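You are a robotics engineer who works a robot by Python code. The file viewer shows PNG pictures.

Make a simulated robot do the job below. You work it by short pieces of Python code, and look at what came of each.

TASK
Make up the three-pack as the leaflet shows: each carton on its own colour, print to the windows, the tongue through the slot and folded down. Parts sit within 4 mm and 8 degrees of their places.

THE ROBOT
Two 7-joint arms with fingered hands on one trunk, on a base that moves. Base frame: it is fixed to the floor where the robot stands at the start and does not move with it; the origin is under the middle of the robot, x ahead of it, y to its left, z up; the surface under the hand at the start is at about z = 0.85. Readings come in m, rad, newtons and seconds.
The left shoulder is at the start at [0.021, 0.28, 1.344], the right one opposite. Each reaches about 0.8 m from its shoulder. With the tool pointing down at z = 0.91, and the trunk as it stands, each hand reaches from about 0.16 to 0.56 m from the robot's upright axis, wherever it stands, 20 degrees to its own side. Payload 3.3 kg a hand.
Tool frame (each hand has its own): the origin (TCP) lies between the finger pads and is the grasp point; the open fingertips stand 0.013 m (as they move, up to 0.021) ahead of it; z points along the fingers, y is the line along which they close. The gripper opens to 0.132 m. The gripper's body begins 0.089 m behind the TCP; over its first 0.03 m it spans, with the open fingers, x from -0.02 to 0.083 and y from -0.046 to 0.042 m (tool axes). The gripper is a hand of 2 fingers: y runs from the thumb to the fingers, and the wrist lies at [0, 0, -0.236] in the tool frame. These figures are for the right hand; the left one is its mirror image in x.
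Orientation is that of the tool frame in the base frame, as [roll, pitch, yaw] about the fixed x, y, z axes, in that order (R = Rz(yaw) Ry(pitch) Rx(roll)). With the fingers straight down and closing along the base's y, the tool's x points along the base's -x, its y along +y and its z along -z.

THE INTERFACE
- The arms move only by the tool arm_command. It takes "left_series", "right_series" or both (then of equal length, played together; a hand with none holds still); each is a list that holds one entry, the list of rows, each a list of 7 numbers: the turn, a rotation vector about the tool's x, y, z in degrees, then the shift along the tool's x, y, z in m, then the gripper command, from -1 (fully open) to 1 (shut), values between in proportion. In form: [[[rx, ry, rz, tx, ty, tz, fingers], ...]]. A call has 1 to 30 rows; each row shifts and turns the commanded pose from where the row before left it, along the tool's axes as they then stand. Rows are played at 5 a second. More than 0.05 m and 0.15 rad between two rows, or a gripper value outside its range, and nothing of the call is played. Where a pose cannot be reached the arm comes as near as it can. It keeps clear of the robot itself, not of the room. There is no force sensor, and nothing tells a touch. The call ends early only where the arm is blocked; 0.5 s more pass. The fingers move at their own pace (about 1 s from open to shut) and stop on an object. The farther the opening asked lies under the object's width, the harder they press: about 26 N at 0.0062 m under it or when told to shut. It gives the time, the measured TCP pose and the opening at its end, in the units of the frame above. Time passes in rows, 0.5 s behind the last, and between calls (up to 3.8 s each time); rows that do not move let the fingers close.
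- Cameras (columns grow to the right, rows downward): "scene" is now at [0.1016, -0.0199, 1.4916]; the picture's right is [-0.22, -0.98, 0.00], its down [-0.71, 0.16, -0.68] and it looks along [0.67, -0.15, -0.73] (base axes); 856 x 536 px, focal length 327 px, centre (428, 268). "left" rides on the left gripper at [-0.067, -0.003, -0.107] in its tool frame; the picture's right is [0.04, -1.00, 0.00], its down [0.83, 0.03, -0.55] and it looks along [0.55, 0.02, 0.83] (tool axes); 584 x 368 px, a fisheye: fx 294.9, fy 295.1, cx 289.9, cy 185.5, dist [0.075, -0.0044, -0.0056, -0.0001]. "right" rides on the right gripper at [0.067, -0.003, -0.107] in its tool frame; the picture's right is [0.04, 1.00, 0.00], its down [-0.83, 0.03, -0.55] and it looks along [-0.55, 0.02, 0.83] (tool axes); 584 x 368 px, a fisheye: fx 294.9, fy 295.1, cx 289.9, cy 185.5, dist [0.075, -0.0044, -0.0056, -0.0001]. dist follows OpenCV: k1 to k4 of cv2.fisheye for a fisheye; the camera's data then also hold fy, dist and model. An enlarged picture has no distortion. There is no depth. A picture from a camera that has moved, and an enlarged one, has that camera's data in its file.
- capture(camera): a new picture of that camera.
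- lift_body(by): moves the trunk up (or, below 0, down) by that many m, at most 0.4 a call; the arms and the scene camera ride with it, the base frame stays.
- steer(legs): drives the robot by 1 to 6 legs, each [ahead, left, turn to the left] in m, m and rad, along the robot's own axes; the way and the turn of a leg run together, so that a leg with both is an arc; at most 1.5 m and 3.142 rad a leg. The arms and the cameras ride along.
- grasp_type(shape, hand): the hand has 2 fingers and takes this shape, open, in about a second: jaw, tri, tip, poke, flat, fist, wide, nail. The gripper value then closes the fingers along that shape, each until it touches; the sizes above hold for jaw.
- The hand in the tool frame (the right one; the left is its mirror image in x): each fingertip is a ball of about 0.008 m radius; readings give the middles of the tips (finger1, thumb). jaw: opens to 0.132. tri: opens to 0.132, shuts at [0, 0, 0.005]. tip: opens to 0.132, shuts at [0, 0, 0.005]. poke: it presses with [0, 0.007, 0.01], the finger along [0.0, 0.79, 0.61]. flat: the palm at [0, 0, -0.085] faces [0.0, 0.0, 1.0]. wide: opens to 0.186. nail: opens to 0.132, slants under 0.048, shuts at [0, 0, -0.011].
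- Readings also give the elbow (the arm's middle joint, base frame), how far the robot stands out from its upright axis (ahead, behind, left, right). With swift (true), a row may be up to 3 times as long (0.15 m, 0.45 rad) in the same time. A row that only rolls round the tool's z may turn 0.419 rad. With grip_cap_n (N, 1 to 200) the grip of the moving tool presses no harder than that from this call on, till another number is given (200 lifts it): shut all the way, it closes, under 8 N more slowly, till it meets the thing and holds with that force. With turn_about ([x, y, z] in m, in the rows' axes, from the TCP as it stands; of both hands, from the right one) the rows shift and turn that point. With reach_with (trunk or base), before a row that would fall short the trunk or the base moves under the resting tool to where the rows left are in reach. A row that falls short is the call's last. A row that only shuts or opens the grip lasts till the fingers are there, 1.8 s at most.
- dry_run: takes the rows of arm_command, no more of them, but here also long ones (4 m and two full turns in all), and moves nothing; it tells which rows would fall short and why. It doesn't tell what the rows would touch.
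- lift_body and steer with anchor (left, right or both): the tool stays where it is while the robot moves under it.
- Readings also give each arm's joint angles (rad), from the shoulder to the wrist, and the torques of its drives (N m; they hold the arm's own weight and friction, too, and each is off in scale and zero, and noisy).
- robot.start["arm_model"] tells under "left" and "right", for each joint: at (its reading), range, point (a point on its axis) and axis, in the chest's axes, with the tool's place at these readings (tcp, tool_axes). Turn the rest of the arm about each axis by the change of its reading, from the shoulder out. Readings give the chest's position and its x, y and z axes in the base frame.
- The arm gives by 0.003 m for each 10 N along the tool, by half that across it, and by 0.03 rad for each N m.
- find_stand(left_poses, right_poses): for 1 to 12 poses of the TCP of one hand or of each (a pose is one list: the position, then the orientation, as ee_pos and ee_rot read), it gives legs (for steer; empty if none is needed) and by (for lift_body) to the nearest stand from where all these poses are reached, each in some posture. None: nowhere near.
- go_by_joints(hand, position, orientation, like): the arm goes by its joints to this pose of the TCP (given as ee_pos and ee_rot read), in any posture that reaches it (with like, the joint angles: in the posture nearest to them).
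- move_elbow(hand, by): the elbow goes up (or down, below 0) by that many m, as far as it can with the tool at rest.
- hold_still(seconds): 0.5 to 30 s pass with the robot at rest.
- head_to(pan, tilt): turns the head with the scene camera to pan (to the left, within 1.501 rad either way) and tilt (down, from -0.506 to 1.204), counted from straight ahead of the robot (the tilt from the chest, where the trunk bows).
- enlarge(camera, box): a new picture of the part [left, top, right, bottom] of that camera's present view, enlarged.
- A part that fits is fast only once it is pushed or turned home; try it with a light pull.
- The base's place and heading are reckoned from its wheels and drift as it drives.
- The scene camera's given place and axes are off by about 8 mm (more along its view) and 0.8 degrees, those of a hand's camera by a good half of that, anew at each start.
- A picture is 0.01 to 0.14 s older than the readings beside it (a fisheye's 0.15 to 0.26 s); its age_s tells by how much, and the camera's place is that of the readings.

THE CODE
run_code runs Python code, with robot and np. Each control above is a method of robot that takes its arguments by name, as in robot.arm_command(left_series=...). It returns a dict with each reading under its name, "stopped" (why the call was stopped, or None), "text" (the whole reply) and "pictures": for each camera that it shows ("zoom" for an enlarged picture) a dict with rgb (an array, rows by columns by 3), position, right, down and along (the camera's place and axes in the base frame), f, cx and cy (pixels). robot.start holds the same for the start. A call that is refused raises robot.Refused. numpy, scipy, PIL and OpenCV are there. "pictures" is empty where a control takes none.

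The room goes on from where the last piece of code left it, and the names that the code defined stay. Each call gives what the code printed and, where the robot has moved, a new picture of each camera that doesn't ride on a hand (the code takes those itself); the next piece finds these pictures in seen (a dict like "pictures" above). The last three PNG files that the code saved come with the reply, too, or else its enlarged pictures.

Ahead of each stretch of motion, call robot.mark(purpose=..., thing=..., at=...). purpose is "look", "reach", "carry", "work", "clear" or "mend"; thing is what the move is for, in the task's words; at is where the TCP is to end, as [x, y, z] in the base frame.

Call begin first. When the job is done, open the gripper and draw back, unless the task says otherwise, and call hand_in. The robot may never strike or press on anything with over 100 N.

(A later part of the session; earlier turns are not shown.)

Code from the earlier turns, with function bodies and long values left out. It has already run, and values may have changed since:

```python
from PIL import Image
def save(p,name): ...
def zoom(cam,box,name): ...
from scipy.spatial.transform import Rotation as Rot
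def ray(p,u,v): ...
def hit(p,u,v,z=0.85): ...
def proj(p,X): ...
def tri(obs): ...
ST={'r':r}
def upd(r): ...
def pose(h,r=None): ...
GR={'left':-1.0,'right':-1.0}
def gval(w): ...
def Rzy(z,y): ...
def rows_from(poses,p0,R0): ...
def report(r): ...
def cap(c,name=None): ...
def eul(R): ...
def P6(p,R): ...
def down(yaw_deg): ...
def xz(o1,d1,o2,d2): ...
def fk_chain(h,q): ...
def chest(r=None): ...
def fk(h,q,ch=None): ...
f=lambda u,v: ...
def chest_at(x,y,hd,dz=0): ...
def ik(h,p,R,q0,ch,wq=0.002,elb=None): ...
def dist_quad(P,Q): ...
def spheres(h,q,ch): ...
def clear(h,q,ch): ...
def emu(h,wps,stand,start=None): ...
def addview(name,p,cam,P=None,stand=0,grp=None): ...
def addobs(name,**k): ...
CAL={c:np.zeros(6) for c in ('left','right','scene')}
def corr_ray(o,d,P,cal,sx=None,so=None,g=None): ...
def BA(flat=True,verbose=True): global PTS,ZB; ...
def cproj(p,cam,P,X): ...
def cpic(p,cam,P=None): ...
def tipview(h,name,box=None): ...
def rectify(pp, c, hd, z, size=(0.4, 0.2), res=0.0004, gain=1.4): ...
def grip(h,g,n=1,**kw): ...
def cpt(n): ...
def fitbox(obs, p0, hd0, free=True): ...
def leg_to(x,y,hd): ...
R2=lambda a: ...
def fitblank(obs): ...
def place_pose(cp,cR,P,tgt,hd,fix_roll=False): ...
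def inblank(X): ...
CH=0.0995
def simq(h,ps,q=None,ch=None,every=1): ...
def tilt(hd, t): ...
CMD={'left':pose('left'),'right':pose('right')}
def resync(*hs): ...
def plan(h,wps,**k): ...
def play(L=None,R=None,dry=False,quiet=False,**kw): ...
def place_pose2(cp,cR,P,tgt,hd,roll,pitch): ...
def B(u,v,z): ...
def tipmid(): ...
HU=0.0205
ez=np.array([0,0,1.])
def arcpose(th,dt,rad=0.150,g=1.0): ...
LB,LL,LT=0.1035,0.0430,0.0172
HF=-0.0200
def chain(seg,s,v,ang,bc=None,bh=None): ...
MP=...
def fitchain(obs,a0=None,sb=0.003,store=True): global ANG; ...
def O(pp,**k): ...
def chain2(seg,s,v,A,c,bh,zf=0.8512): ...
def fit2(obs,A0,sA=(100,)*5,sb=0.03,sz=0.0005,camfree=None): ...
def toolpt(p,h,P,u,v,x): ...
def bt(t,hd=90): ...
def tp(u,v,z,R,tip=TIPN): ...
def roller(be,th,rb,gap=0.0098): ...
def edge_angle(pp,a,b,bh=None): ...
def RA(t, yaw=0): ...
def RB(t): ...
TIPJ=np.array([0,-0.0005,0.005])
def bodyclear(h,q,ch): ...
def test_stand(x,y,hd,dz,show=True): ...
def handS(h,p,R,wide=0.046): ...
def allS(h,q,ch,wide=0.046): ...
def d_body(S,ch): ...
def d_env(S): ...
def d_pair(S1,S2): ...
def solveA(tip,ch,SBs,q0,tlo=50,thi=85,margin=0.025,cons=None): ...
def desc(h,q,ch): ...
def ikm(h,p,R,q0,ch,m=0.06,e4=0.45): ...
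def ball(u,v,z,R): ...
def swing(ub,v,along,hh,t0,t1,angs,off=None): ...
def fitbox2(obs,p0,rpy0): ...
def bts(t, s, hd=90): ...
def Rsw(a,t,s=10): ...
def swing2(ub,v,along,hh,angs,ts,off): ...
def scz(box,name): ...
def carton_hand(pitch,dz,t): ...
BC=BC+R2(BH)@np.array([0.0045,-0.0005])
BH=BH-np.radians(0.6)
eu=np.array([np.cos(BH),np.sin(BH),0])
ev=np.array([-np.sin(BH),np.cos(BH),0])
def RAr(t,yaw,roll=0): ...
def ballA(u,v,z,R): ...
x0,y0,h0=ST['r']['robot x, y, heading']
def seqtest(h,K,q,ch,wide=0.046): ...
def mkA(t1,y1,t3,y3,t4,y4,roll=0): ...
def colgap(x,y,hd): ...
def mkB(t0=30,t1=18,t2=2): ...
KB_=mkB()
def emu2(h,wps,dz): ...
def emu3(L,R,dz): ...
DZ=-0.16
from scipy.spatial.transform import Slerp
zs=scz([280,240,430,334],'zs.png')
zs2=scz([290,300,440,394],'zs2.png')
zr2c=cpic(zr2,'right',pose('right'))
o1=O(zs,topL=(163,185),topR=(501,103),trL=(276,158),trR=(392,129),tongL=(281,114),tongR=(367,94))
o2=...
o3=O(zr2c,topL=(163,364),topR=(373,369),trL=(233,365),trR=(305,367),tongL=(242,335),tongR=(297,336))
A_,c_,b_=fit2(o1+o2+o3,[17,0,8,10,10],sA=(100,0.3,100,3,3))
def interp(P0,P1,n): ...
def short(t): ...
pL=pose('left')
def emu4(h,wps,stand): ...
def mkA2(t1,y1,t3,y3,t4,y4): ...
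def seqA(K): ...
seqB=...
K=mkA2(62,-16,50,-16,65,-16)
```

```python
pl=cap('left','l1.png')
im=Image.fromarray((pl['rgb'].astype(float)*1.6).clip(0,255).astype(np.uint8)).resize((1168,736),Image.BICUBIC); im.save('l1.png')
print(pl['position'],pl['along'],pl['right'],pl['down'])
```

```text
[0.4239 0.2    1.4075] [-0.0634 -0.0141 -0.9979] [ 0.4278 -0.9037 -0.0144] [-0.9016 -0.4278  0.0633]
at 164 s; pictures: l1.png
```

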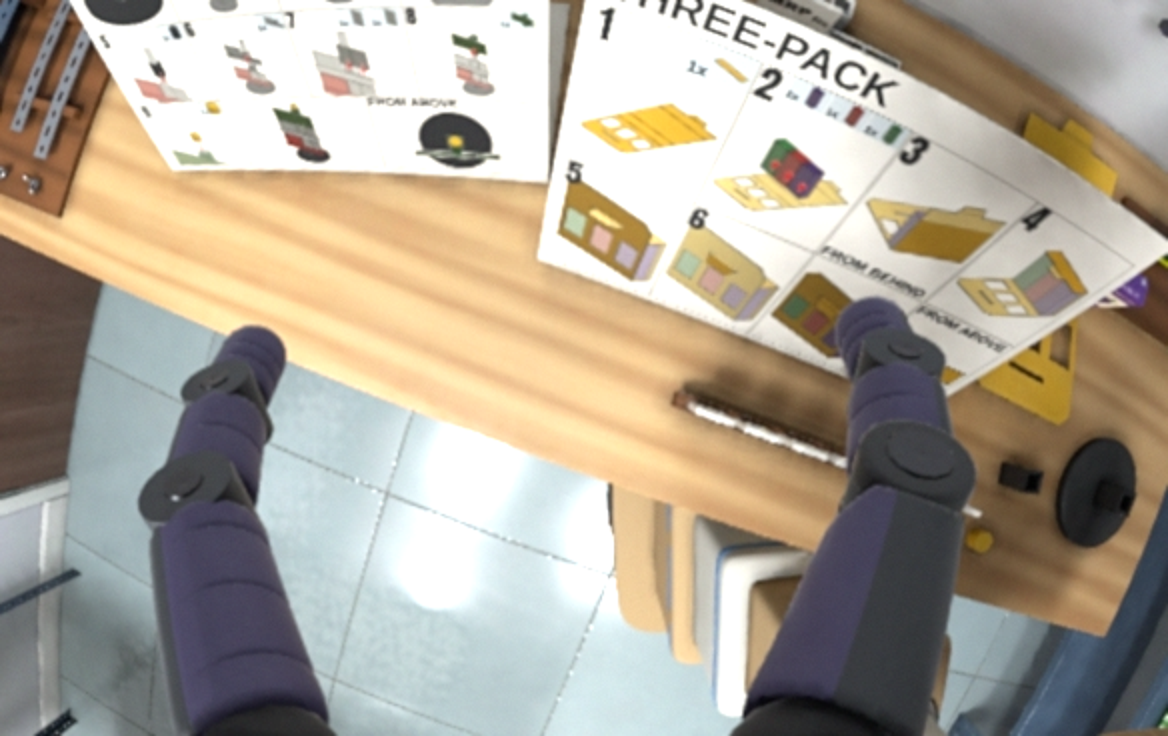

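```python
print({k:(v if k!='rgb' else None) for k,v in pl.items()})
def inbase(X): return R2(h0).T@(np.array(X)[:2]-[x0,y0])
for uv in [(304,247),(307,245),(311,305),(318,316),(336,255),(338,328),(347,258),(359,278),(360,352)]:
    print(uv,[ (z,inbase(hit(pl,*uv,z)).round(3)) for z in (0.0,0.1,0.2,0.3,0.5,0.885)])
```

```text
{'position': array([0.4239, 0.2   , 1.4075]), 'right': array([ 0.4278, -0.9037, -0.0144]), 'down': array([-0.9016, -0.4278,  0.0633]), 'along': array([-0.0634, -0.0141, -0.9979]), 'f': 294.9, 'cx': 289.9, 'cy': 185.5, 'fy': 295.1, 'dist': array([ 0.075 , -0.0044, -0.0056, -0.0001]), 'model': 'fisheye', 'age_s': 0.183, 'rgb': None}
(304, 247) [(0.0, array([0.029, 0.261])), (0.1, array([0.057, 0.263])), (0.2, array([0.085, 0.266])), (0.3, array([0.113, 0.268])), (0.5, array([0.169, 0.273])), (0.885, array([0.276, 0.283]))]
(307, 245) [(0.0, array([0.039, 0.246])), (0.1, array([0.066, 0.249])), (0.2, array([0.093, 0.253])), (0.3, array([0.121, 0.257])), (0.5, array([0.175, 0.264])), (0.885, array([0.28 , 0.278]))]
(311, 305) [(0.0, array([-0.284,  0.232])), (0.1, array([-0.234,  0.236])), (0.2, array([-0.184,  0.241])), (0.3, array([-0.134,  0.245])), (0.5, array([-0.033,  0.255])), (0.885, array([0.16 , 0.272]))]
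(318, 316) [(0.0, array([-0.35 ,  0.196])), (0.1, array([-0.296,  0.203])), (0.2, array([-0.241,  0.21 ])), (0.3, array([-0.186,  0.217])), (0.5, array([-0.076,  0.232])), (0.885, array([0.135, 0.259]))]
(336, 255) [(0.0, array([-0.018,  0.103])), (0.1, array([0.013, 0.117])), (0.2, array([0.044, 0.131])), (0.3, array([0.076, 0.144])), (0.5, array([0.138, 0.172])), (0.885, array([0.259, 0.225]))]
(338, 328) [(0.0, array([-0.43,  0.09])), (0.1, array([-0.369,  0.105])), (0.2, array([-0.309,  0.119])), (0.3, array([-0.248,  0.134])), (0.5, array([-0.127,  0.163])), (0.885, array([0.106, 0.22 ]))]
(347, 258) [(0.0, array([-0.037,  0.048])), (0.1, array([-0.004,  0.065])), (0.2, array([0.029, 0.083])), (0.3, array([0.061, 0.101])), (0.5, array([0.126, 0.136])), (0.885, array([0.252, 0.204]))]
(359, 278) [(0.0, array([-0.147, -0.015])), (0.1, array([-0.107,  0.007])), (0.2, array([-0.066,  0.029])), (0.3, array([-0.026,  0.052])), (0.5, array([0.055, 0.096])), (0.885, array([0.211, 0.181]))]
(360, 352) [(0.0, array([-0.596, -0.036])), (0.1, array([-0.524, -0.012])), (0.2, array([-0.452,  0.011])), (0.3, array([-0.379,  0.035])), (0.5, array([-0.235,  0.082])), (0.885, array([0.044, 0.173]))]
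at 164 s; pictures: none, as the robot has not moved
```

```python
zl=zoom('left',[440,190,584,368],'zl.png')
Image.fromarray((zl['rgb'].astype(float)*1.5).clip(0,255).astype(np.uint8)).save('zl.png')
zs=scz([700,0,856,200],'zs.png')
sc=cpic(seen['scene'],'scene')
for uv in [(790,160),(850,80),(856,110)]:
    o,d=ray(sc,*uv); print(uv,o.round(2),d.round(3))
for uv in [(510,360),(550,318),(584,255),(540,360),(584,330)]:
    o,d=ray(pl,*uv); print(uv,o.round(2),d.round(3),[(o+d*(y-o[1])/d[1]).round(2) for y in (-0.7,-1.0,-1.3)])
```

```text
(790, 160) [ 0.29 -0.28  1.48] [ 0.379 -0.857 -0.348]
(850, 80) [ 0.29 -0.28  1.48] [ 0.409 -0.887 -0.214]
(856, 110) [ 0.29 -0.28  1.48] [ 0.371 -0.894 -0.251]
(510, 360) [0.42 0.2  1.41] [-0.216 -0.773 -0.596] [array([ 0.17, -0.7 ,  0.71]), array([ 0.09, -1.  ,  0.48]), array([ 0.01, -1.3 ,  0.25])]
(550, 318) [0.42 0.2  1.41] [-0.06  -0.813 -0.58 ] [array([ 0.36, -0.7 ,  0.77]), array([ 0.34, -1.  ,  0.55]), array([ 0.31, -1.3 ,  0.34])]
(584, 255) [0.42 0.2  1.41] [ 0.136 -0.812 -0.567] [array([ 0.57, -0.7 ,  0.78]), array([ 0.62, -1.  ,  0.57]), array([ 0.67, -1.3 ,  0.36])]
(540, 360) [0.42 0.2  1.41] [-0.172 -0.823 -0.541] [array([ 0.24, -0.7 ,  0.82]), array([ 0.17, -1.  ,  0.62]), array([ 0.11, -1.3 ,  0.42])]
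(584, 330) [0.42 0.2  1.41] [-0.044 -0.869 -0.493] [array([ 0.38, -0.7 ,  0.9 ]), array([ 0.36, -1.  ,  0.73]), array([ 0.35, -1.3 ,  0.56])]
at 164 s; pictures: zl.png, zs.png
```

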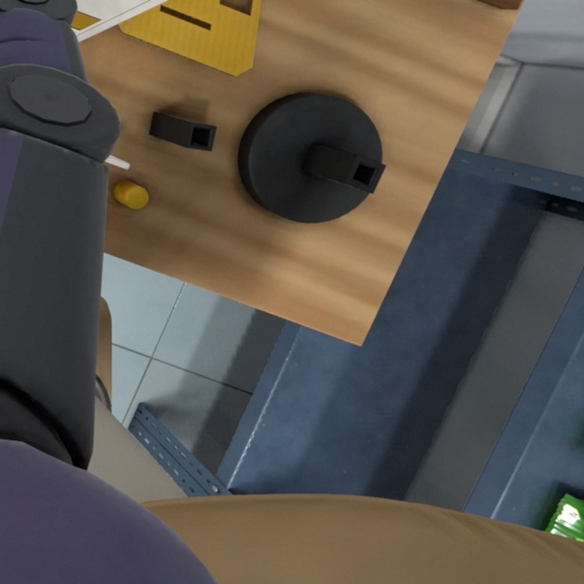

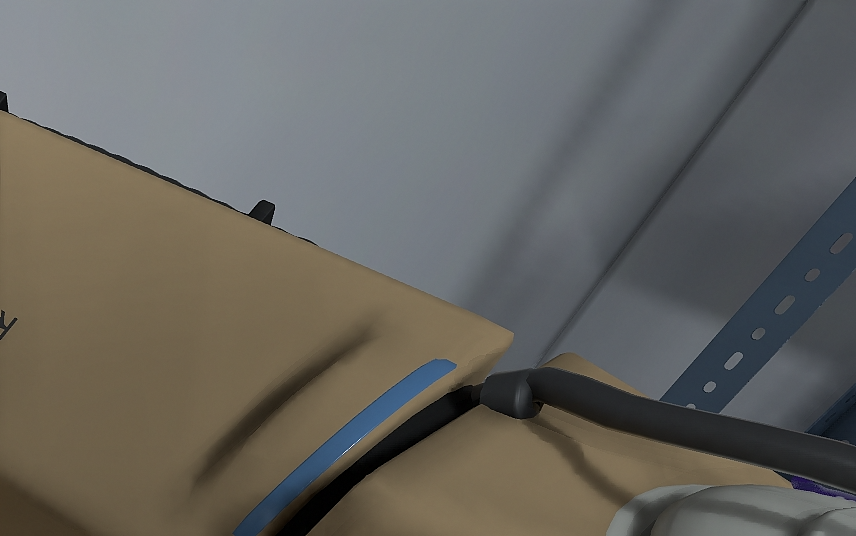

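```python
print(hit(zl,140,412,0.0).round(2))
Km=mkA2(62,-11,50,-11,65,-11)
seqBm=[(p+0.008*eu,R) for p,R in seqB]
for st in [(0.191,-0.292,29,-0.16),(0.191,-0.30,29,-0.16),(0.191,-0.30,30.5,-0.16),(0.191,-0.30,30.5,-0.145),(0.19,-0.305,32,-0.15)]:
    leg=R2(np.radians(st[2])).T@(np.array([0.377,-0.56])-st[:2])
    print(np.round(st,3),'gap %.3f'%colgap(st[0],st[1],np.radians(st[2])),'leg',leg.round(3))
    print('   L',emu4('left',seqA(K),st)); print('   Lm',emu4('left',seqA(Km),st)); print('   R',emu4('right',seqB,st)); print('   Rm',emu4('right',seqBm,st))
```

```text
[-0.14 -1.35  0.  ]
[ 0.191 -0.292 29.    -0.16 ] gap 0.019 leg [ 0.033 -0.325]
   L every row is in reach
   Lm  row 8 (row 8: the arm would meet the robot's body; short by 0.051 m and 0.087 rad; another posture of the arm
   R every row is in reach
   Rm  row 2, 3, 4 (row 2: joint 3 at its end (1 is at the shoulder); short by 0.016 m and 0.0 rad; another posture 
[ 0.191 -0.3   29.    -0.16 ] gap 0.020 leg [ 0.037 -0.318]
   L every row is in reach
   Lm  row 8 (row 8: the arm would meet the robot's body; short by 0.032 m and 0.052 rad; another posture of the arm
   R  row 2, 3, 4 (row 2: joint 3 at its end (1 is at the shoulder); short by 0.011 m and 0.0 rad; another posture 
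   Rm  row 2, 3, 4, 8 (row 2: joint 3 at its end (1 is at the shoulder); short by 0.028 m and 0.0 rad; another postu
[ 0.191 -0.3   30.5   -0.16 ] gap 0.019 leg [ 0.028 -0.318]
   L every row is in reach
   Lm  row 8 (row 8: the arm would meet the robot's body; short by 0.053 m and 0.087 rad; another posture of the arm
   R every row is in reach
   Rm  row 2, 3, 4 (row 2: joint 3 at its end (1 is at the shoulder); short by 0.008 m and 0.0 rad; another posture 
[ 0.191 -0.3   30.5   -0.145] gap 0.019 leg [ 0.028 -0.318]
   L every row is in reach
   Lm  row 8 (row 8: the arm would meet the robot's body; short by 0.063 m and 0.105 rad; another posture of the arm
   R every row is in reach
   Rm  row 2, 3, 4 (row 2: joint 3 at its end (1 is at the shoulder); short by 0.011 m and 0.0 rad; another posture 
[ 0.19  -0.305 32.    -0.15 ] gap 0.019 leg [ 0.023 -0.315]
   L  row 10 (row 10: the arm would meet the robot's body; short by 0.009 m and 0.0 rad; another posture of the arm
   Lm  row 8 (row 8: the arm would meet the robot's body; short by 0.054 m and 0.087 rad; another posture of the arm
   R every row is in reach
   Rm every row is in reach
at 164 s; pictures: scene
```

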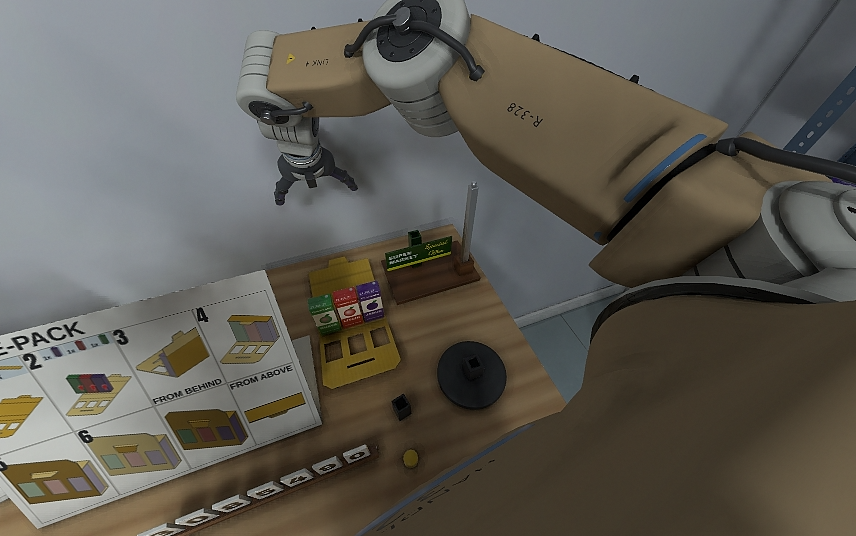

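```python
leg=leg_to(0.191,-0.298,np.radians(29.6)); print(leg)
robot.mark(purpose='reach',thing='three-pack blank (stand for folding with both hands)',at=[float(x) for x in KB_['B0'][0]])
r=upd(robot.steer(legs=[leg],anchor='right')); report(r); print(r['text'][:300])
zs=scz([265,240,415,334],'zs.png')
zs2=scz([280,300,430,394],'zs2.png')
zr2=zoom('right',[210,140,390,320],'zr2.png'); zr2c=cpic(zr2,'right',pose('right'))
```

```text
[-0.013755970423671188, -0.03951716043073584, 0.04161745859032162]
stopped None t 166.0
left [0.4064 0.1695 1.2808] [-3.135  0.524 -2.616] w 0.132 q [2.628, 0.782, -2.056, 2.129, -1.29, 0.26, -1.843] elb [0.0839, 0.1787, 1.5323]
right [ 0.8858 -0.2143  1.0751] [ 3.141 -0.518  0.07 ] w 0.1322 q [1.737, 0.03, -2.269, 0.649, -1.026, 0.162, -1.932] elb [0.5952, -0.3753, 1.3684]
base [0.1915, -0.301, 0.519] chest [0.1971, -0.296, 1.3421] [0.0058, 0.0046, 1.0] [-0.623, 0.138]
time: 166.0
left_ee_pos: [0.4064, 0.1695, 1.2808]
left_ee_rot: [-3.135, 0.524, -2.616]
left_gripper_width: 0.132
left_shape: jaw
left_fingertips: [[0.0002, 0.0739, 0.0047], [0.0011, -0.0748, 0.0051]]
left_joint angles: [2.628, 0.782, -2.056, 2.129, -1.29, 0.26, -1.843]
left_joint torques: [9.13, -3.
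at 166 s; pictures: scene, zs.png, zs2.png, zr2.png
```

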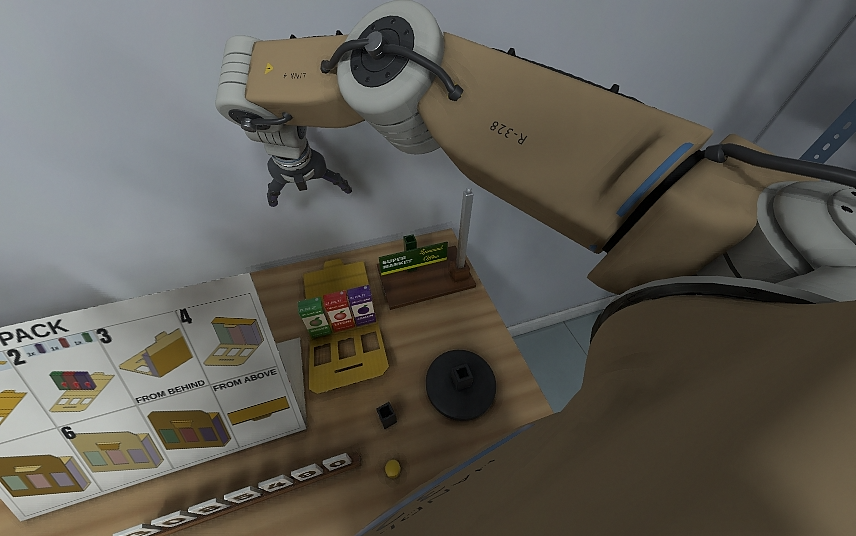

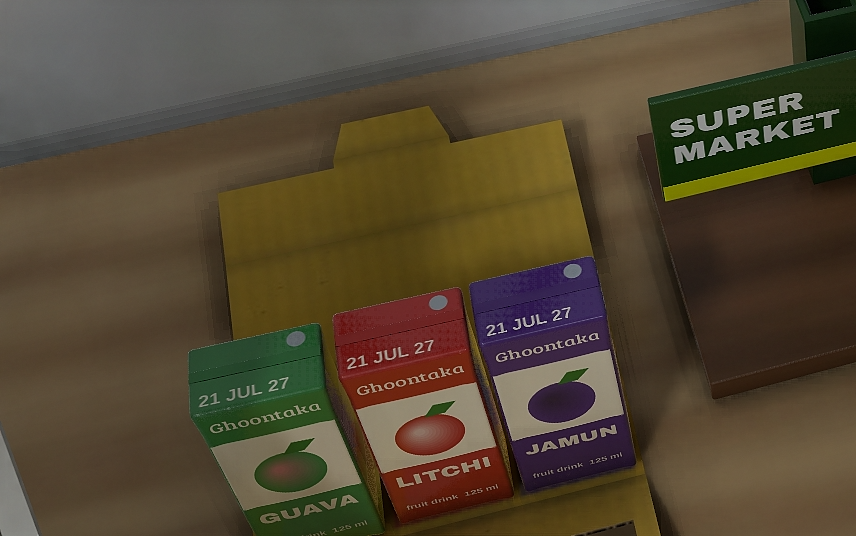

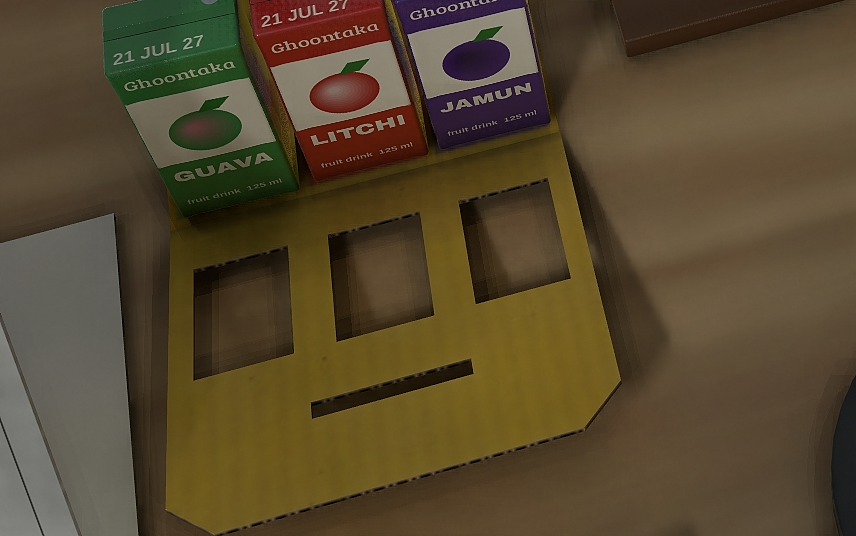

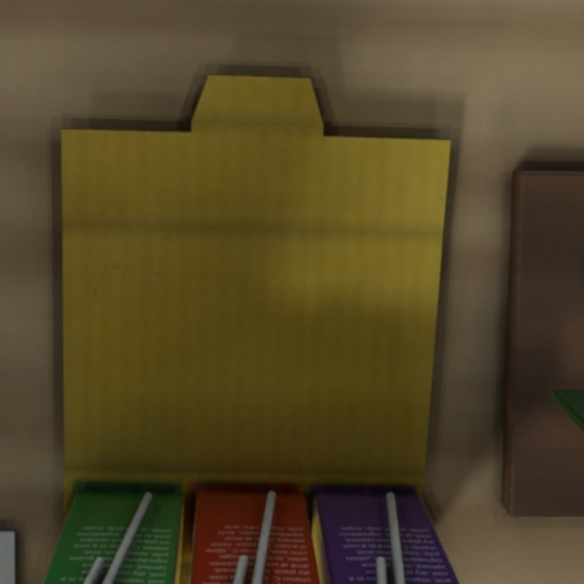

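```python
o1=O(zs,topL=(218,193),topR=(565,119),trL=(333,168),trR=(451,143),tongL=(341,124),tongR=(429,106))
o2=O(zs2,FLs=(166,511),FLf=(216,534),FRf=(585,428),FRs=(621,380),snL=(312,418),snR=(474,374),sfL=(311,402),sfR=(471,358),wLfL=(193,269),wLfR=(288,246),wLnL=(194,380),wLnR=(294,353),wMfL=(328,235),wMfR=(418,211),wMnL=(337,341),wMnR=(434,315),wRfL=(459,201),wRfR=(548,178),wRnL=(476,303),wRnR=(571,278))
o3=O(zr2c,topL=(61,129),topR=(451,141),trL=(191,132),trR=(324,137),tongL=(208,75),tongR=(310,78))
A_,c_,b_=fit2(o1+o2,[17,0,6,10,10],sA=(100,0.3,100,3,3)); print(inblank([*c_,0]))
for pp,n,u,v in o3: print(n,inblank(hit(pp,u,v,chain2(*MP[n],A_,c_,b_)[2])).round(1))
for n,uv in dict(rbL=(195,489),rbR=(303,490)).items(): print(n,inblank(hit(zr2c,*uv,ZB)).round(1))
resync(); x0,y0,h0=ST['r']['robot x, y, heading']
K=mkA2(62,-17,50,-16,66,-17)
A0=(ballA(-0.035,-0.008,0.995,K['A1'][1]),K['A1'][1])
pa,Ra_=CMD['left']; pb=A0[0]-DZ*ez
sl=Slerp([0,1],Rot.from_matrix([Ra_,A0[1]]))
ss=np.linspace(0,1,18)[1:]; ss=0.5*ss+0.5*(3*ss**2-2*ss**3)
psL=[(pa+(pb-pa)*s+np.sin(np.pi*s)*np.array([-0.02,-0.01,0.0]),sl(s).as_matrix(),min(1,-1+2.6*s)) for s in ss]
q=np.array(ST['r']['left_joint angles']); ch=chest(); SR=allS('right',np.array(ST['r']['right_joint angles']),ch,0.08)[0]
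for p,R,g in psL:
    q,e=ik('left',p,R,q,ch); S,_,_=allS('left',q,ch,0.07); print(inblank(p).round(0),q.round(2),round(e,4),round(d_env(S).min(),3),round(d_body(S,ch).min(),3),d_pair(S,SR).min().round(3))
print(short(robot.dry_run(left_series=[rows_from(psL,*CMD['left'])])['text']))
w=[(p+DZ*ez,R) for p,R,g in psL]+seqA(K)[1:13]
print(short(emu2('left',w,DZ)))
```

```text
front,base,back,lid,tongue [16.3 -0.   5.4 10.   9.9] +- [0.6 0.3 1.3 3.  2.8] centre [ 0.7081 -0.2276] 4.01 zf 0.8512 rms 0.23
[  -1.9214    0.5965 -851.542 ]
topL [158.5  77.   15.9]
topR [158.6 -71.6  15.9]
trL [158.9  28.   16. ]
trR [158.6 -22.7  16. ]
tongL [180.7  22.1  19.8]
tongR [180.9 -16.1  19.8]
rbL [11.4 22.9  0. ]
rbR [ 11.8 -21.5   0. ]
[-271.  401.  425.] [ 2.6   0.76 -2.04  2.15 -1.25  0.22 -1.8 ] 0.0 0.248 0.142 0.358
[-263.  382.  420.] [ 2.58  0.73 -2.02  2.2  -1.22  0.18 -1.74] 0.0 0.239 0.128 0.34
[-254.  359.  413.] [ 2.55  0.69 -2.    2.25 -1.18  0.13 -1.68] 0.0 0.228 0.113 0.319
[-243.  333.  406.] [ 2.52  0.63 -1.97  2.29 -1.14  0.06 -1.61] 0.0 0.216 0.097 0.296
[-231.  304.  398.] [ 2.48  0.56 -1.95  2.32 -1.1  -0.02 -1.55] 0.0 0.202 0.082 0.272
[-218.  274.  390.] [ 2.44  0.48 -1.93  2.33 -1.07 -0.11 -1.49] 0.0 0.187 0.068 0.247
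[-203.  244.  381.] [ 2.4   0.38 -1.92  2.33 -1.05 -0.2  -1.45] 0.0 0.17 0.059 0.223
[-187.  212.  372.] [ 2.35  0.28 -1.91  2.3  -1.03 -0.3  -1.43] 0.0 0.152 0.056 0.199
[-170.  181.  363.] [ 2.31  0.18 -1.91  2.25 -1.01 -0.39 -1.43] 0.0 0.134 0.058 0.177
[-151.  151.  354.] [ 2.25  0.08 -1.92  2.19 -0.98 -0.47 -1.46] 0.0 0.114 0.063 0.157
[-132.  122.  345.] [ 2.2   0.   -1.93  2.11 -0.94 -0.54 -1.53] 0.0 0.095 0.069 0.138
[-113.   94.  337.] [ 2.15 -0.07 -1.95  2.02 -0.88 -0.59 -1.61] 0.0 0.077 0.077 0.112
[-95.  68. 329.] [ 2.1  -0.13 -1.97  1.92 -0.8  -0.63 -1.71] 0.0 0.062 0.085 0.09
[-78.  45. 322.] [ 2.06 -0.19 -2.    1.83 -0.71 -0.65 -1.81] 0.0 0.06 0.093 0.071
[-63.  25. 315.] [ 2.02 -0.24 -2.04  1.74 -0.62 -0.66 -1.9 ] 0.0 0.054 0.101 0.057
[-49.   7. 310.] [ 1.99 -0.29 -2.07  1.65 -0.54 -0.65 -1.97] 0.0 0.055 0.107 0.047
[-39.  -6. 306.] [ 1.97 -0.33 -2.1   1.58 -0.48 -0.64 -2.02] 0.0 0.055 0.112 0.041
every row is in reach
every row is in reach
at 166 s; pictures: scene
```

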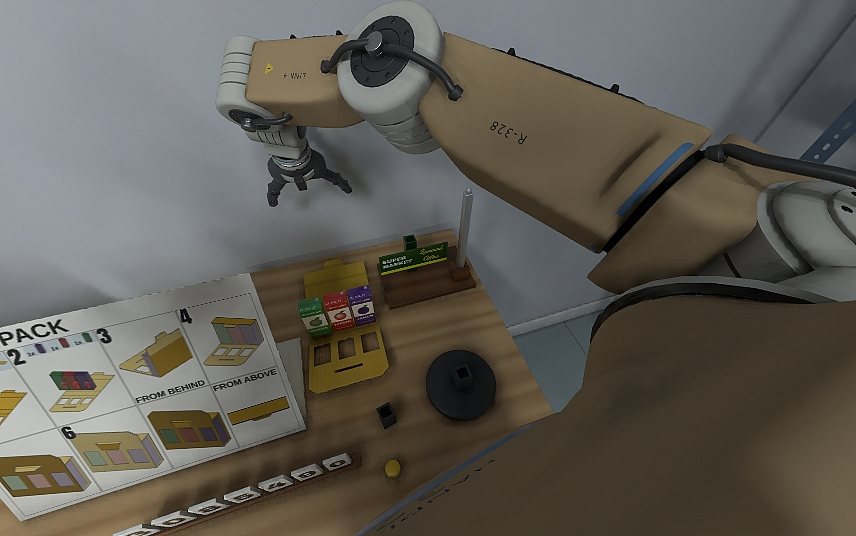

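```python
robot.mark(purpose='reach',thing='tongue of the three-pack blank',at=[float(x) for x in KB_['B0'][0]])
r=upd(robot.grasp_type(shape='nail',hand='right')); GR['right']=-1
g18=gval(0.018)
Bh=(tp(0.187,0.001,0.925,RB(35)),RB(35))
wR=interp(CMD['right'],(Bh[0]-DZ*ez,Bh[1]),6); psR=[(p,R,g18) for p,R in wR]
d=play(L=psL,R=psR,dry=True)
if 'every row is in reach' in d['text']:
    robot.mark(purpose='reach',thing='red carton (hold it down) and tongue',at=[float(x) for x in K['A1'][0]])
    r=play(L=psL,R=psR,grip_cap_n=200); print(r['right_fingertips'],r['left_fingertips'])
    pr=cap('right','r1.png'); pl=cap('left','l1.png')
```

```text
every row is in reach
left fingertips at the last pose, as now bent (base frame): [[0.693, -0.167, 1.154], [0.659, -0.312, 1.154]]
right fingertips at the last pose, as now bent (base frame): [[0.911, -0.289, 1.071], [0.901, -0.141, 1.072]]
left err mm [-1.4985 -1.5458 -2.9474] deg [ 0.1088  0.2748 -0.016 ]
right err mm [-0.1949  1.035  -0.6532] deg [ 0.223  -0.1078  0.1055]
stopped None t 171.4
left [ 0.67   -0.2384  1.1544] [3.14  1.077 2.91 ] w 0.0002 q [1.883, -0.264, -1.976, 1.616, -0.569, -0.698, -2.126] elb [0.3522, -0.0015, 1.412]
right [ 0.9026 -0.2135  1.0755] [-3.137 -0.613  0.066] w 0.0181 q [1.74, 0.059, -2.262, 0.731, -0.979, 0.03, -1.887] elb [0.599, -0.3839, 1.3725]
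base [0.1915, -0.3009, 0.519] chest [0.1997, -0.2979, 1.3383] [0.0074, 0.0031, 1.0] [-0.623, 0.138]
[[-0.0003, 0.0168, -0.0111], [0.0001, -0.0169, -0.0117]] [[-0.0005, 0.0047, 0.0049], [-0.0001, -0.0064, 0.0032]]
at 171 s; pictures: scene, r1.png, l1.png
```

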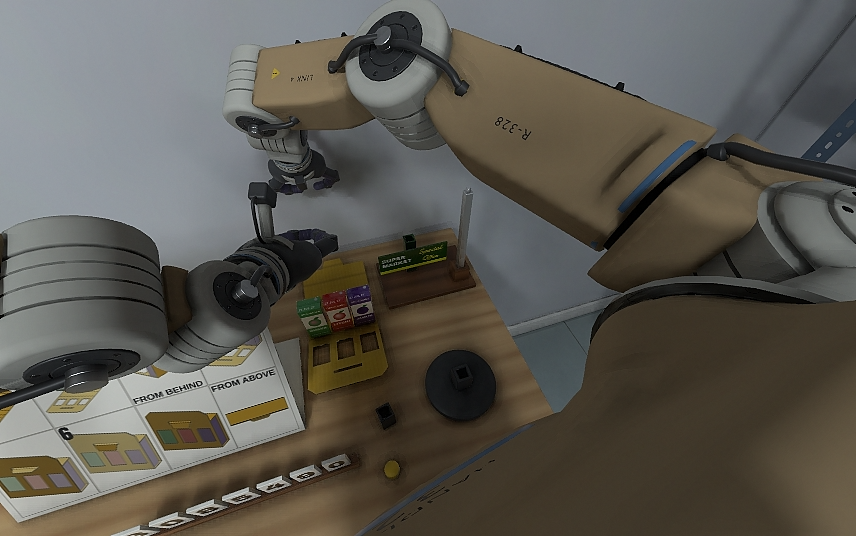

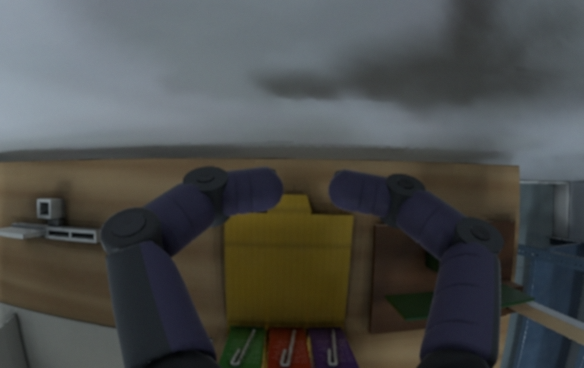

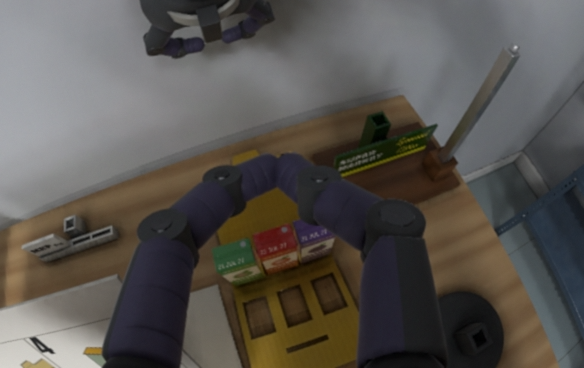

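```python
c,C=chest(); qL=np.array(ST['r']['left_joint angles']); qR=np.array(ST['r']['right_joint angles'])
ok=True
for dz in (0,-0.04,-0.08,-0.12,-0.16):
    SL=allS('left',qL,(c+dz*ez,C))[0]; SR=allS('right',qR,(c+dz*ez,C),0.06)[0]; print(dz,d_env(SL).min().round(3),d_env(SL).argmin(),d_env(SL)[:14].min().round(3),d_env(SR).min().round(3)); ok&=d_env(SL).min()>0.015
if ok:
    r=upd(robot.lift_body(by=DZ)); report(r); resync()
    print(inblank(tipmid()),inblank(pose('left')[0]+pose('left')[1]@TIPJ))
    pr=cap('right','r1.png'); pl=cap('left','l1.png')
```

```text
0 0.07 17 0.198 0.153
-0.04 0.046 17 0.176 0.133
-0.08 0.039 17 0.157 0.107
-0.12 0.039 17 0.137 0.079
-0.16 0.033 19 0.118 0.058
stopped None t 173.9
left [ 0.672  -0.2374  0.9959] [3.141 1.077 2.91 ] w 0.0002 q [1.901, -0.258, -1.962, 1.627, -0.583, -0.712, -2.129] elb [0.3547, 0.0007, 1.2538]
right [ 0.902  -0.216   0.9159] [-3.136 -0.608  0.066] w 0.0181 q [1.768, 0.089, -2.204, 0.775, -1.009, -0.023, -1.899] elb [0.6065, -0.3869, 1.2132]
base [0.1915, -0.3009, 0.519] chest [0.2024, -0.2948, 1.1809] [0.03, 0.0159, 0.9994] [-0.463, 0.298]
[185.7096  -0.8171  73.6579] [-34.5494  -8.5786 141.988 ]
at 174 s; pictures: scene, r1.png, l1.png
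```

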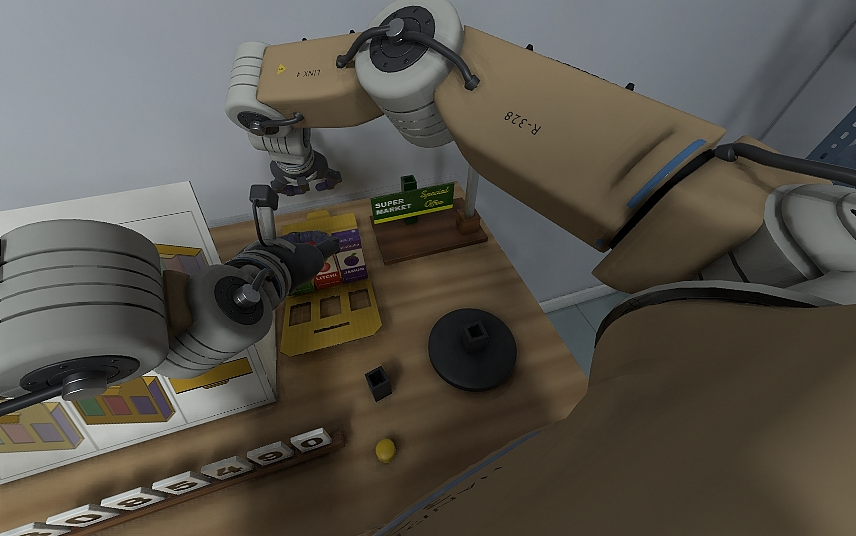

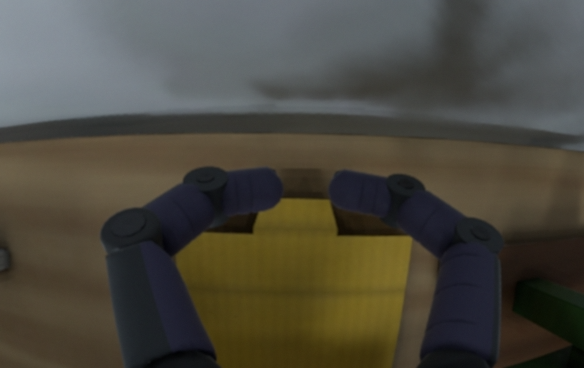

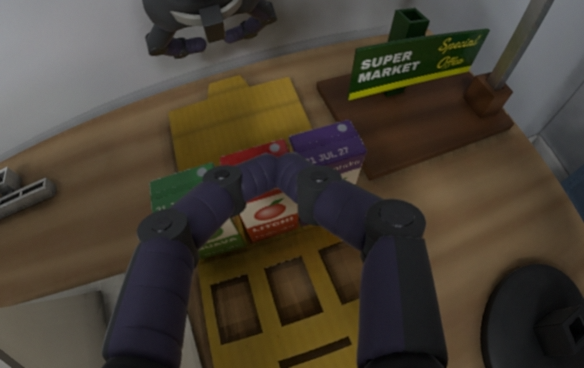

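```python
zr2=zoom('right',[180,120,430,320],'zr2.png'); zr2c=cpic(zr2,'right',pose('right'))
zl2=zoom('left',[130,60,400,330],'zl2.png'); zl2c=cpic(zl2,'left',pose('left'))
zs=scz([270,195,420,360],'zs.png')
```

```text
at 174 s; pictures: zr2.png, zl2.png, zs.png
```

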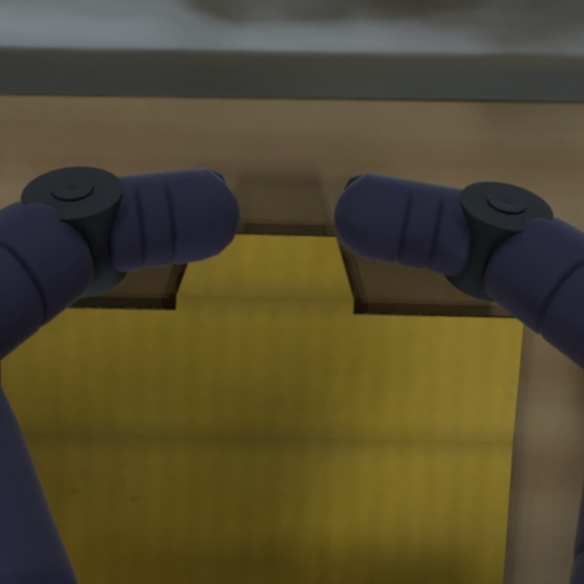

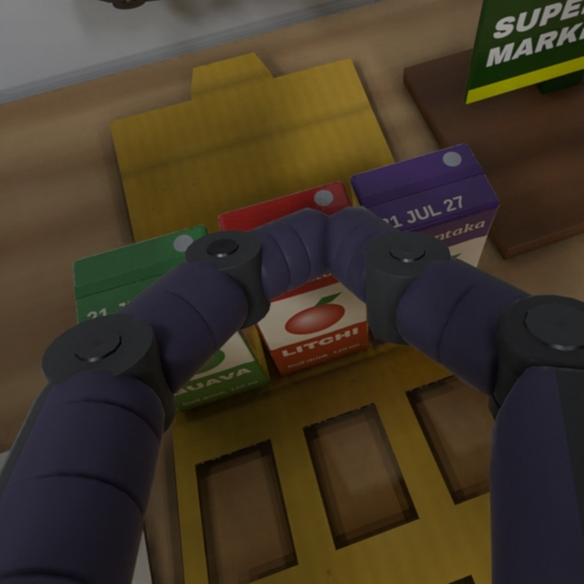

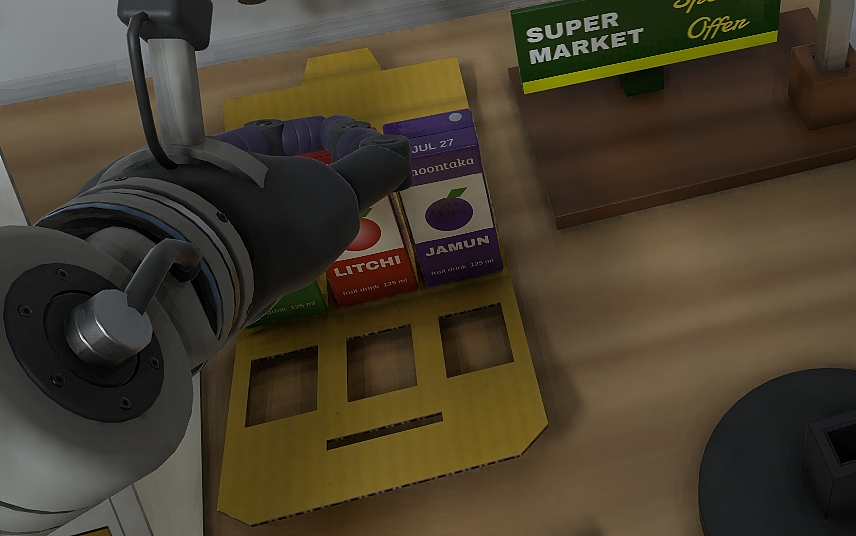

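```python
oR=O(zr2c,trL=(175,309),trR=(355,313),topR=(522,319))
oL=O(zl2c,topL=(110,122),topR=(352,59),trL=(191,99),trR=(274,77),tongL=(193,68),tongR=(253,52),wLfL=(196,465),wLfR=(270,440),wMfL=(303,427),wMfR=(373,404),wMnL=(336,548),wMnR=(418,518))
oS=O(zs,topL=(223,99),topR=(457,56),trR=(381,70),tongL=(307,58),tongR=(369,47),FLs=(218,511),FLf=(249,526),FRf=(522,455),FRs=(548,425),wRfL=(438,317),wRfR=(501,303),wRnL=(446,378),wRnR=(514,361),snL=(327,450),snR=(442,423))
for nm,o in (('R',oR),('L',oL),('S',oS)):
    for pp,n,u,v in o:
        X=chain2(*MP[n],A_,BC,BH); print(nm,n,(inblank(hit(pp,u,v,X[2]))-inblank(X)).round(1))
for n,uv in dict(gbL=(73,261),gbR=(205,226),rbL=(219,215),rbR=(343,181),pbL=(350,177),pbR=(467,144),pfR=(499,205)).items(): print(n,inblank(hit(zl2c,*uv,ZB+CH)).round(1))
for n,uv in dict(rL=(281,376),rR=(369,346),gR=(270,381)).items(): print(n,inblank(hit(zl2c,*uv,ZB)).round(1))
for n in ('trL','trR','topR'):
    X,e=tri([(pp,u,v) for pp,m,u,v in oR+oL if m==n]); print(n,inblank(X).round(1),np.round(e,4))
print(ST['r']['left_fingertips'])
for t in ST['r']['left_fingertips']: print(proj(zl2c,pose('left')[0]+pose('left')[1]@np.array(t)))
for t in ST['r']['right_fingertips']: print(proj(zr2c,pose('right')[0]+pose('right')[1]@np.array(t)))
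```

```text
R trL [-4.1  3.2  0. ]
R trR [-4.   2.6  0. ]
R topR [-4.3  2.6  0. ]
L topL [-1.1  6.2  0. ]
L topR [-1.5  6.7  0. ]
L trL [0.  6.9 0. ]
L trR [0.3 6.9 0. ]
L tongL [-0.9  6.8  0. ]
L tongR [-0.3  8.   0. ]
L wLfL [-0.2  4.8  0. ]
L wLfR [0.  5.9 0. ]
L wMfL [0.7 5.7 0. ]
L wMfR [0.1 6.8 0. ]
L wMnL [1.7 5.6 0. ]
L wMnR [1.3 6.1 0. ]
S topL [-0.4  1.4  0. ]
S topR [-0.5  1.1  0. ]
S trR [-0.7  2.   0. ]
S tongL [-1.  2.  0.]
S tongR [-1.1  0.8  0. ]
S FLs [-3.3  0.   0. ]
S FLf [-2.1  0.4  0. ]
S FRf [-2.8  0.2  0. ]
S FRs [-2.8  0.6  0. ]
S wRfL [-1.9  0.7  0. ]
S wRfR [-2.3 -0.   0. ]
S wRnL [-1.7  1.   0. ]
S wRnR [-1.4  0.2  0. ]
S snL [-2.   0.1  0. ]
S snR [-3.   0.7  0. ]
gbL [11.  74.4 99.5]
gbR [ 9.7 30.7 99.5]
rbL [12.4 25.4 99.5]
rbR [ 11.7 -18.4  99.5]
pbL [ 12.5 -21.2  99.5]
pbR [ 12.1 -65.1  99.5]
pfR [-15.5 -64.4  99.5]
rL [-14.   26.1   0. ]
rR [-13.5 -18.3   0. ]
gR [-14.7  31.6   0. ]
trL [157.5  30.2  19.2] [0.0018 0.0018]
trR [157.7 -20.2  19.8] [0.002 0.002]
topR [157.1 -68.4  18.9] [0.0017 0.0017]
[[-0.0005, 0.0047, 0.0049], [-0.0001, -0.0064, 0.0032]]
[[332.5103 230.0964]]
[[379.5607 233.3569]]
[[389.5964 211.1834]]
[[216.8589 206.3158]]
at 174 s; pictures: none, as the robot has not moved
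```

```python
CAL['left'][:3]+=np.array([0,-0.0053,0])-0.002*np.array([0.83,0.03,-0.55])
zl2c=cpic(zl2,'left',pose('left'))
for t in ST['r']['left_fingertips']: print(proj(zl2c,pose('left')[0]+pose('left')[1]@np.array(t)))
for n,uv in dict(rbL=(219,215),rbR=(343,181),pfR=(499,205)).items(): print(n,inblank(hit(zl2c,*uv,ZB+CH)).round(1))
BC=BC-0.0015*eu[:2]+0.0005*ev[:2]
TIPA=np.array([0,-0.0008,0.004]); TIPB=np.array([0,0,-0.0113])
def PA(u,v,z,t=62,y=-17): R=RAr(t,y); return (tp(u,v,z,R,TIPA),R)
def PB(u,z,t,v=0.0): R=RB(t); return (tp(u,v,z,R,TIPB),R)
def tipA(): P=pose('left'); return inblank(P[0]+P[1]@TIPA)+[0,0,ZB*1000]
def tipB(): P=pose('right'); return inblank(P[0]+P[1]@TIPB)+[0,0,ZB*1000]
G=lambda w,g:[(p,R,g) for p,R in w]
wA=[PA(-0.027,-0.007,0.988),PA(-0.015,-0.006,0.979),PA(-0.006,-0.005,0.971),PA(-0.003,-0.005,0.966),PA(-0.003,-0.005,0.964)]
wB=[PB(0.189,0.915,35.5),PB(0.192,0.899,36),PB(0.193,0.884,36),PB(0.193,0.873,36),PB(0.193,0.866,36)]
d=play(L=G(wA,1.0),R=G(wB,g18),dry=True)
def Bp(th,ph,s,t,gap=0.0095,be=0):
    e=lambda a:np.array([np.cos(np.radians(a)),np.sin(np.radians(a))])
    c=np.array([HF,0.8510])+0.0405*e(be)+LB*e(th)+s*e(th+ph)-gap*e(th+ph+90)
    return PB(c[0],c[1],t)
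print(HF,HU,LB,LL)
arc=[Bp(th,ph,s,t) for th,ph,s,t in [(7,6,0.0525,29),(10,8,0.0525,28),(15,10,0.052,27),(22,12,0.0515,25),(30,12,0.0505,23),(39,12,0.05,20),(48,12,0.0495,17),(57,12,0.049,13.5),(66,12,0.049,10),(74,12,0.049,7),(81,12,0.049,4.5),(86,12,0.049,3)]]
fold=[Bp(th,ph,s,t) for th,ph,s,t in [(89,14,0.045,2),(90.5,22,0.039,1),(90.5,33,0.0335,0),(90.5,45,0.0298,0),(90.5,60,0.0277,0),(90.5,75,0.0256,0),(90,90,0.0235,0)]]
for p,R in arc+fold: print((inblank(p+R@TIPB)+[0,0,851.5]).round(1))
wB2=wB+[PB(0.189,0.8625,35),PB(0.176,0.8625,30)]+arc+fold[:4]
print(robot.dry_run(left_series=[rows_from(G(wA+[PA(-0.003,-0.005,0.958)]*(len(wB2)-5),1.0),*CMD['left'])],right_series=[rows_from(G(wB2,g18),*CMD['right'])])['text'])
```

```text
[[310.3219 239.322 ]]
[[357.0881 242.681 ]]
rbL [13.2 19.8 99.5]
rbR [ 12.5 -24.2  99.5]
pfR [-14.9 -70.5  99.5]
every row is in reach
left fingertips at the last pose, as now bent (base frame): [[0.707, -0.228, 0.964], [0.704, -0.238, 0.964]]
right fingertips at the last pose, as now bent (base frame): [[0.903, -0.231, 0.866], [0.901, -0.197, 0.867]]
-0.02 0.0205 0.1035 0.043
[176.5   0.  866.1]
[175.3  -0.  876.1]
[171.6  -0.  891.1]
[164.5  -0.  910.7]
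[154.    0.  929.4]
[139.8  -0.  949. ]
[122.7   0.  966. ]
[103.3   0.  980.1]
[ 82.1  -0.  991.5]
[ 61.9   0.  998.7]
[  43.6    0.  1002.6]
[  30.3   -0.  1004.1]
[  21.4   -0.  1000.4]
[ 13.4   0.  994.1]
[  9.   -0.  987.6]
[  5.    0.  982.1]
[  0.2  -0.  976.4]
[ -2.8   0.  970.1]
[ -3.   0. 964.]
every row is in reach
left fingertips at the last pose, as now bent (base frame): [[0.707, -0.228, 0.958], [0.704, -0.238, 0.958]]
right fingertips at the last pose, as now bent (base frame): [[0.715, -0.243, 0.981], [0.713, -0.209, 0.982]]
at 174 s; pictures: scene
```

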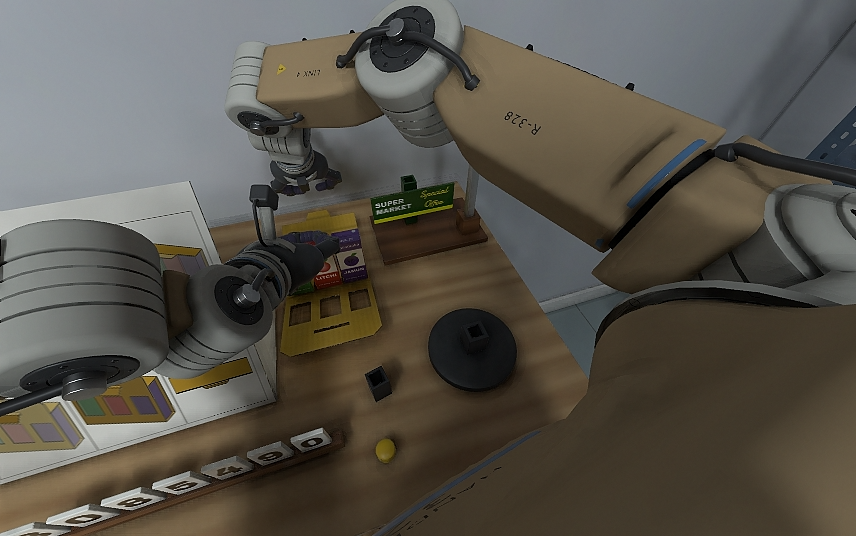

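```python
robot.mark(purpose='reach',thing='red carton (hold it down) and tongue',at=[float(x) for x in PB(0.176,0.8625,30)[0]])
r=play(L=G(wA,1.0),R=G(wB,g18)); print(tipA(),tipB())
T0={h:np.array(r[h+'_joint torques']) for h in ('left','right')}; print(T0)
def force(h,T0,r=None):
    r=r or ST['r']; q=np.array(r[h+'_joint angles']); p,R,pts,ax=fk(h,q,chest(r)); J=np.cross(ax,p-pts)
    F=-np.linalg.lstsq(J,np.array(r[h+'_joint torques'])-T0,rcond=None)[0]; return np.array([F@eu,F@ev,F[2]]).round(1)
zr2=zoom('right',[180,120,430,320],'zr2.png'); zr2c=cpic(zr2,'right',pose('right'))
zl2=zoom('left',[130,30,430,330],'zl2.png'); zl2c=cpic(zl2,'left',pose('left'))
zs=scz([270,195,420,300],'zs.png')
```

```text
left err mm [-0.025  -0.4647  0.2221] deg [ 0.0035 -0.1713 -0.1304]
right err mm [ 0.8622  3.4046 -0.9581] deg [-0.298  -0.1173  0.0759]
stopped None t 175.5
left [ 0.7026 -0.2317  0.9661] [3.14  1.085 2.908] w 0.0002 q [1.758, -0.267, -2.004, 1.454, -0.433, -0.681, -2.344] elb [0.3631, 0.0024, 1.2118]
right [ 0.9086 -0.2109  0.8559] [ 3.135 -0.63   0.072] w 0.0181 q [1.59, 0.024, -2.201, 0.576, -0.918, -0.072, -1.974] elb [0.6015, -0.3728, 1.1585]
base [0.1915, -0.3009, 0.519] chest [0.2026, -0.2946, 1.1811] [0.0301, 0.016, 0.9994] [-0.463, 0.298]
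[ -3.0544  -5.4694 964.2318] [194.072    3.3793 865.0305]
{'left': array([12.84,  1.64,  5.22, -1.43,  0.95, -0.48,  0.  ]), 'right': array([17.83,  0.81,  2.02, -2.1 ,  0.53, -0.41,  0.02])}
at 176 s; pictures: scene, zr2.png, zl2.png, zs.png
```

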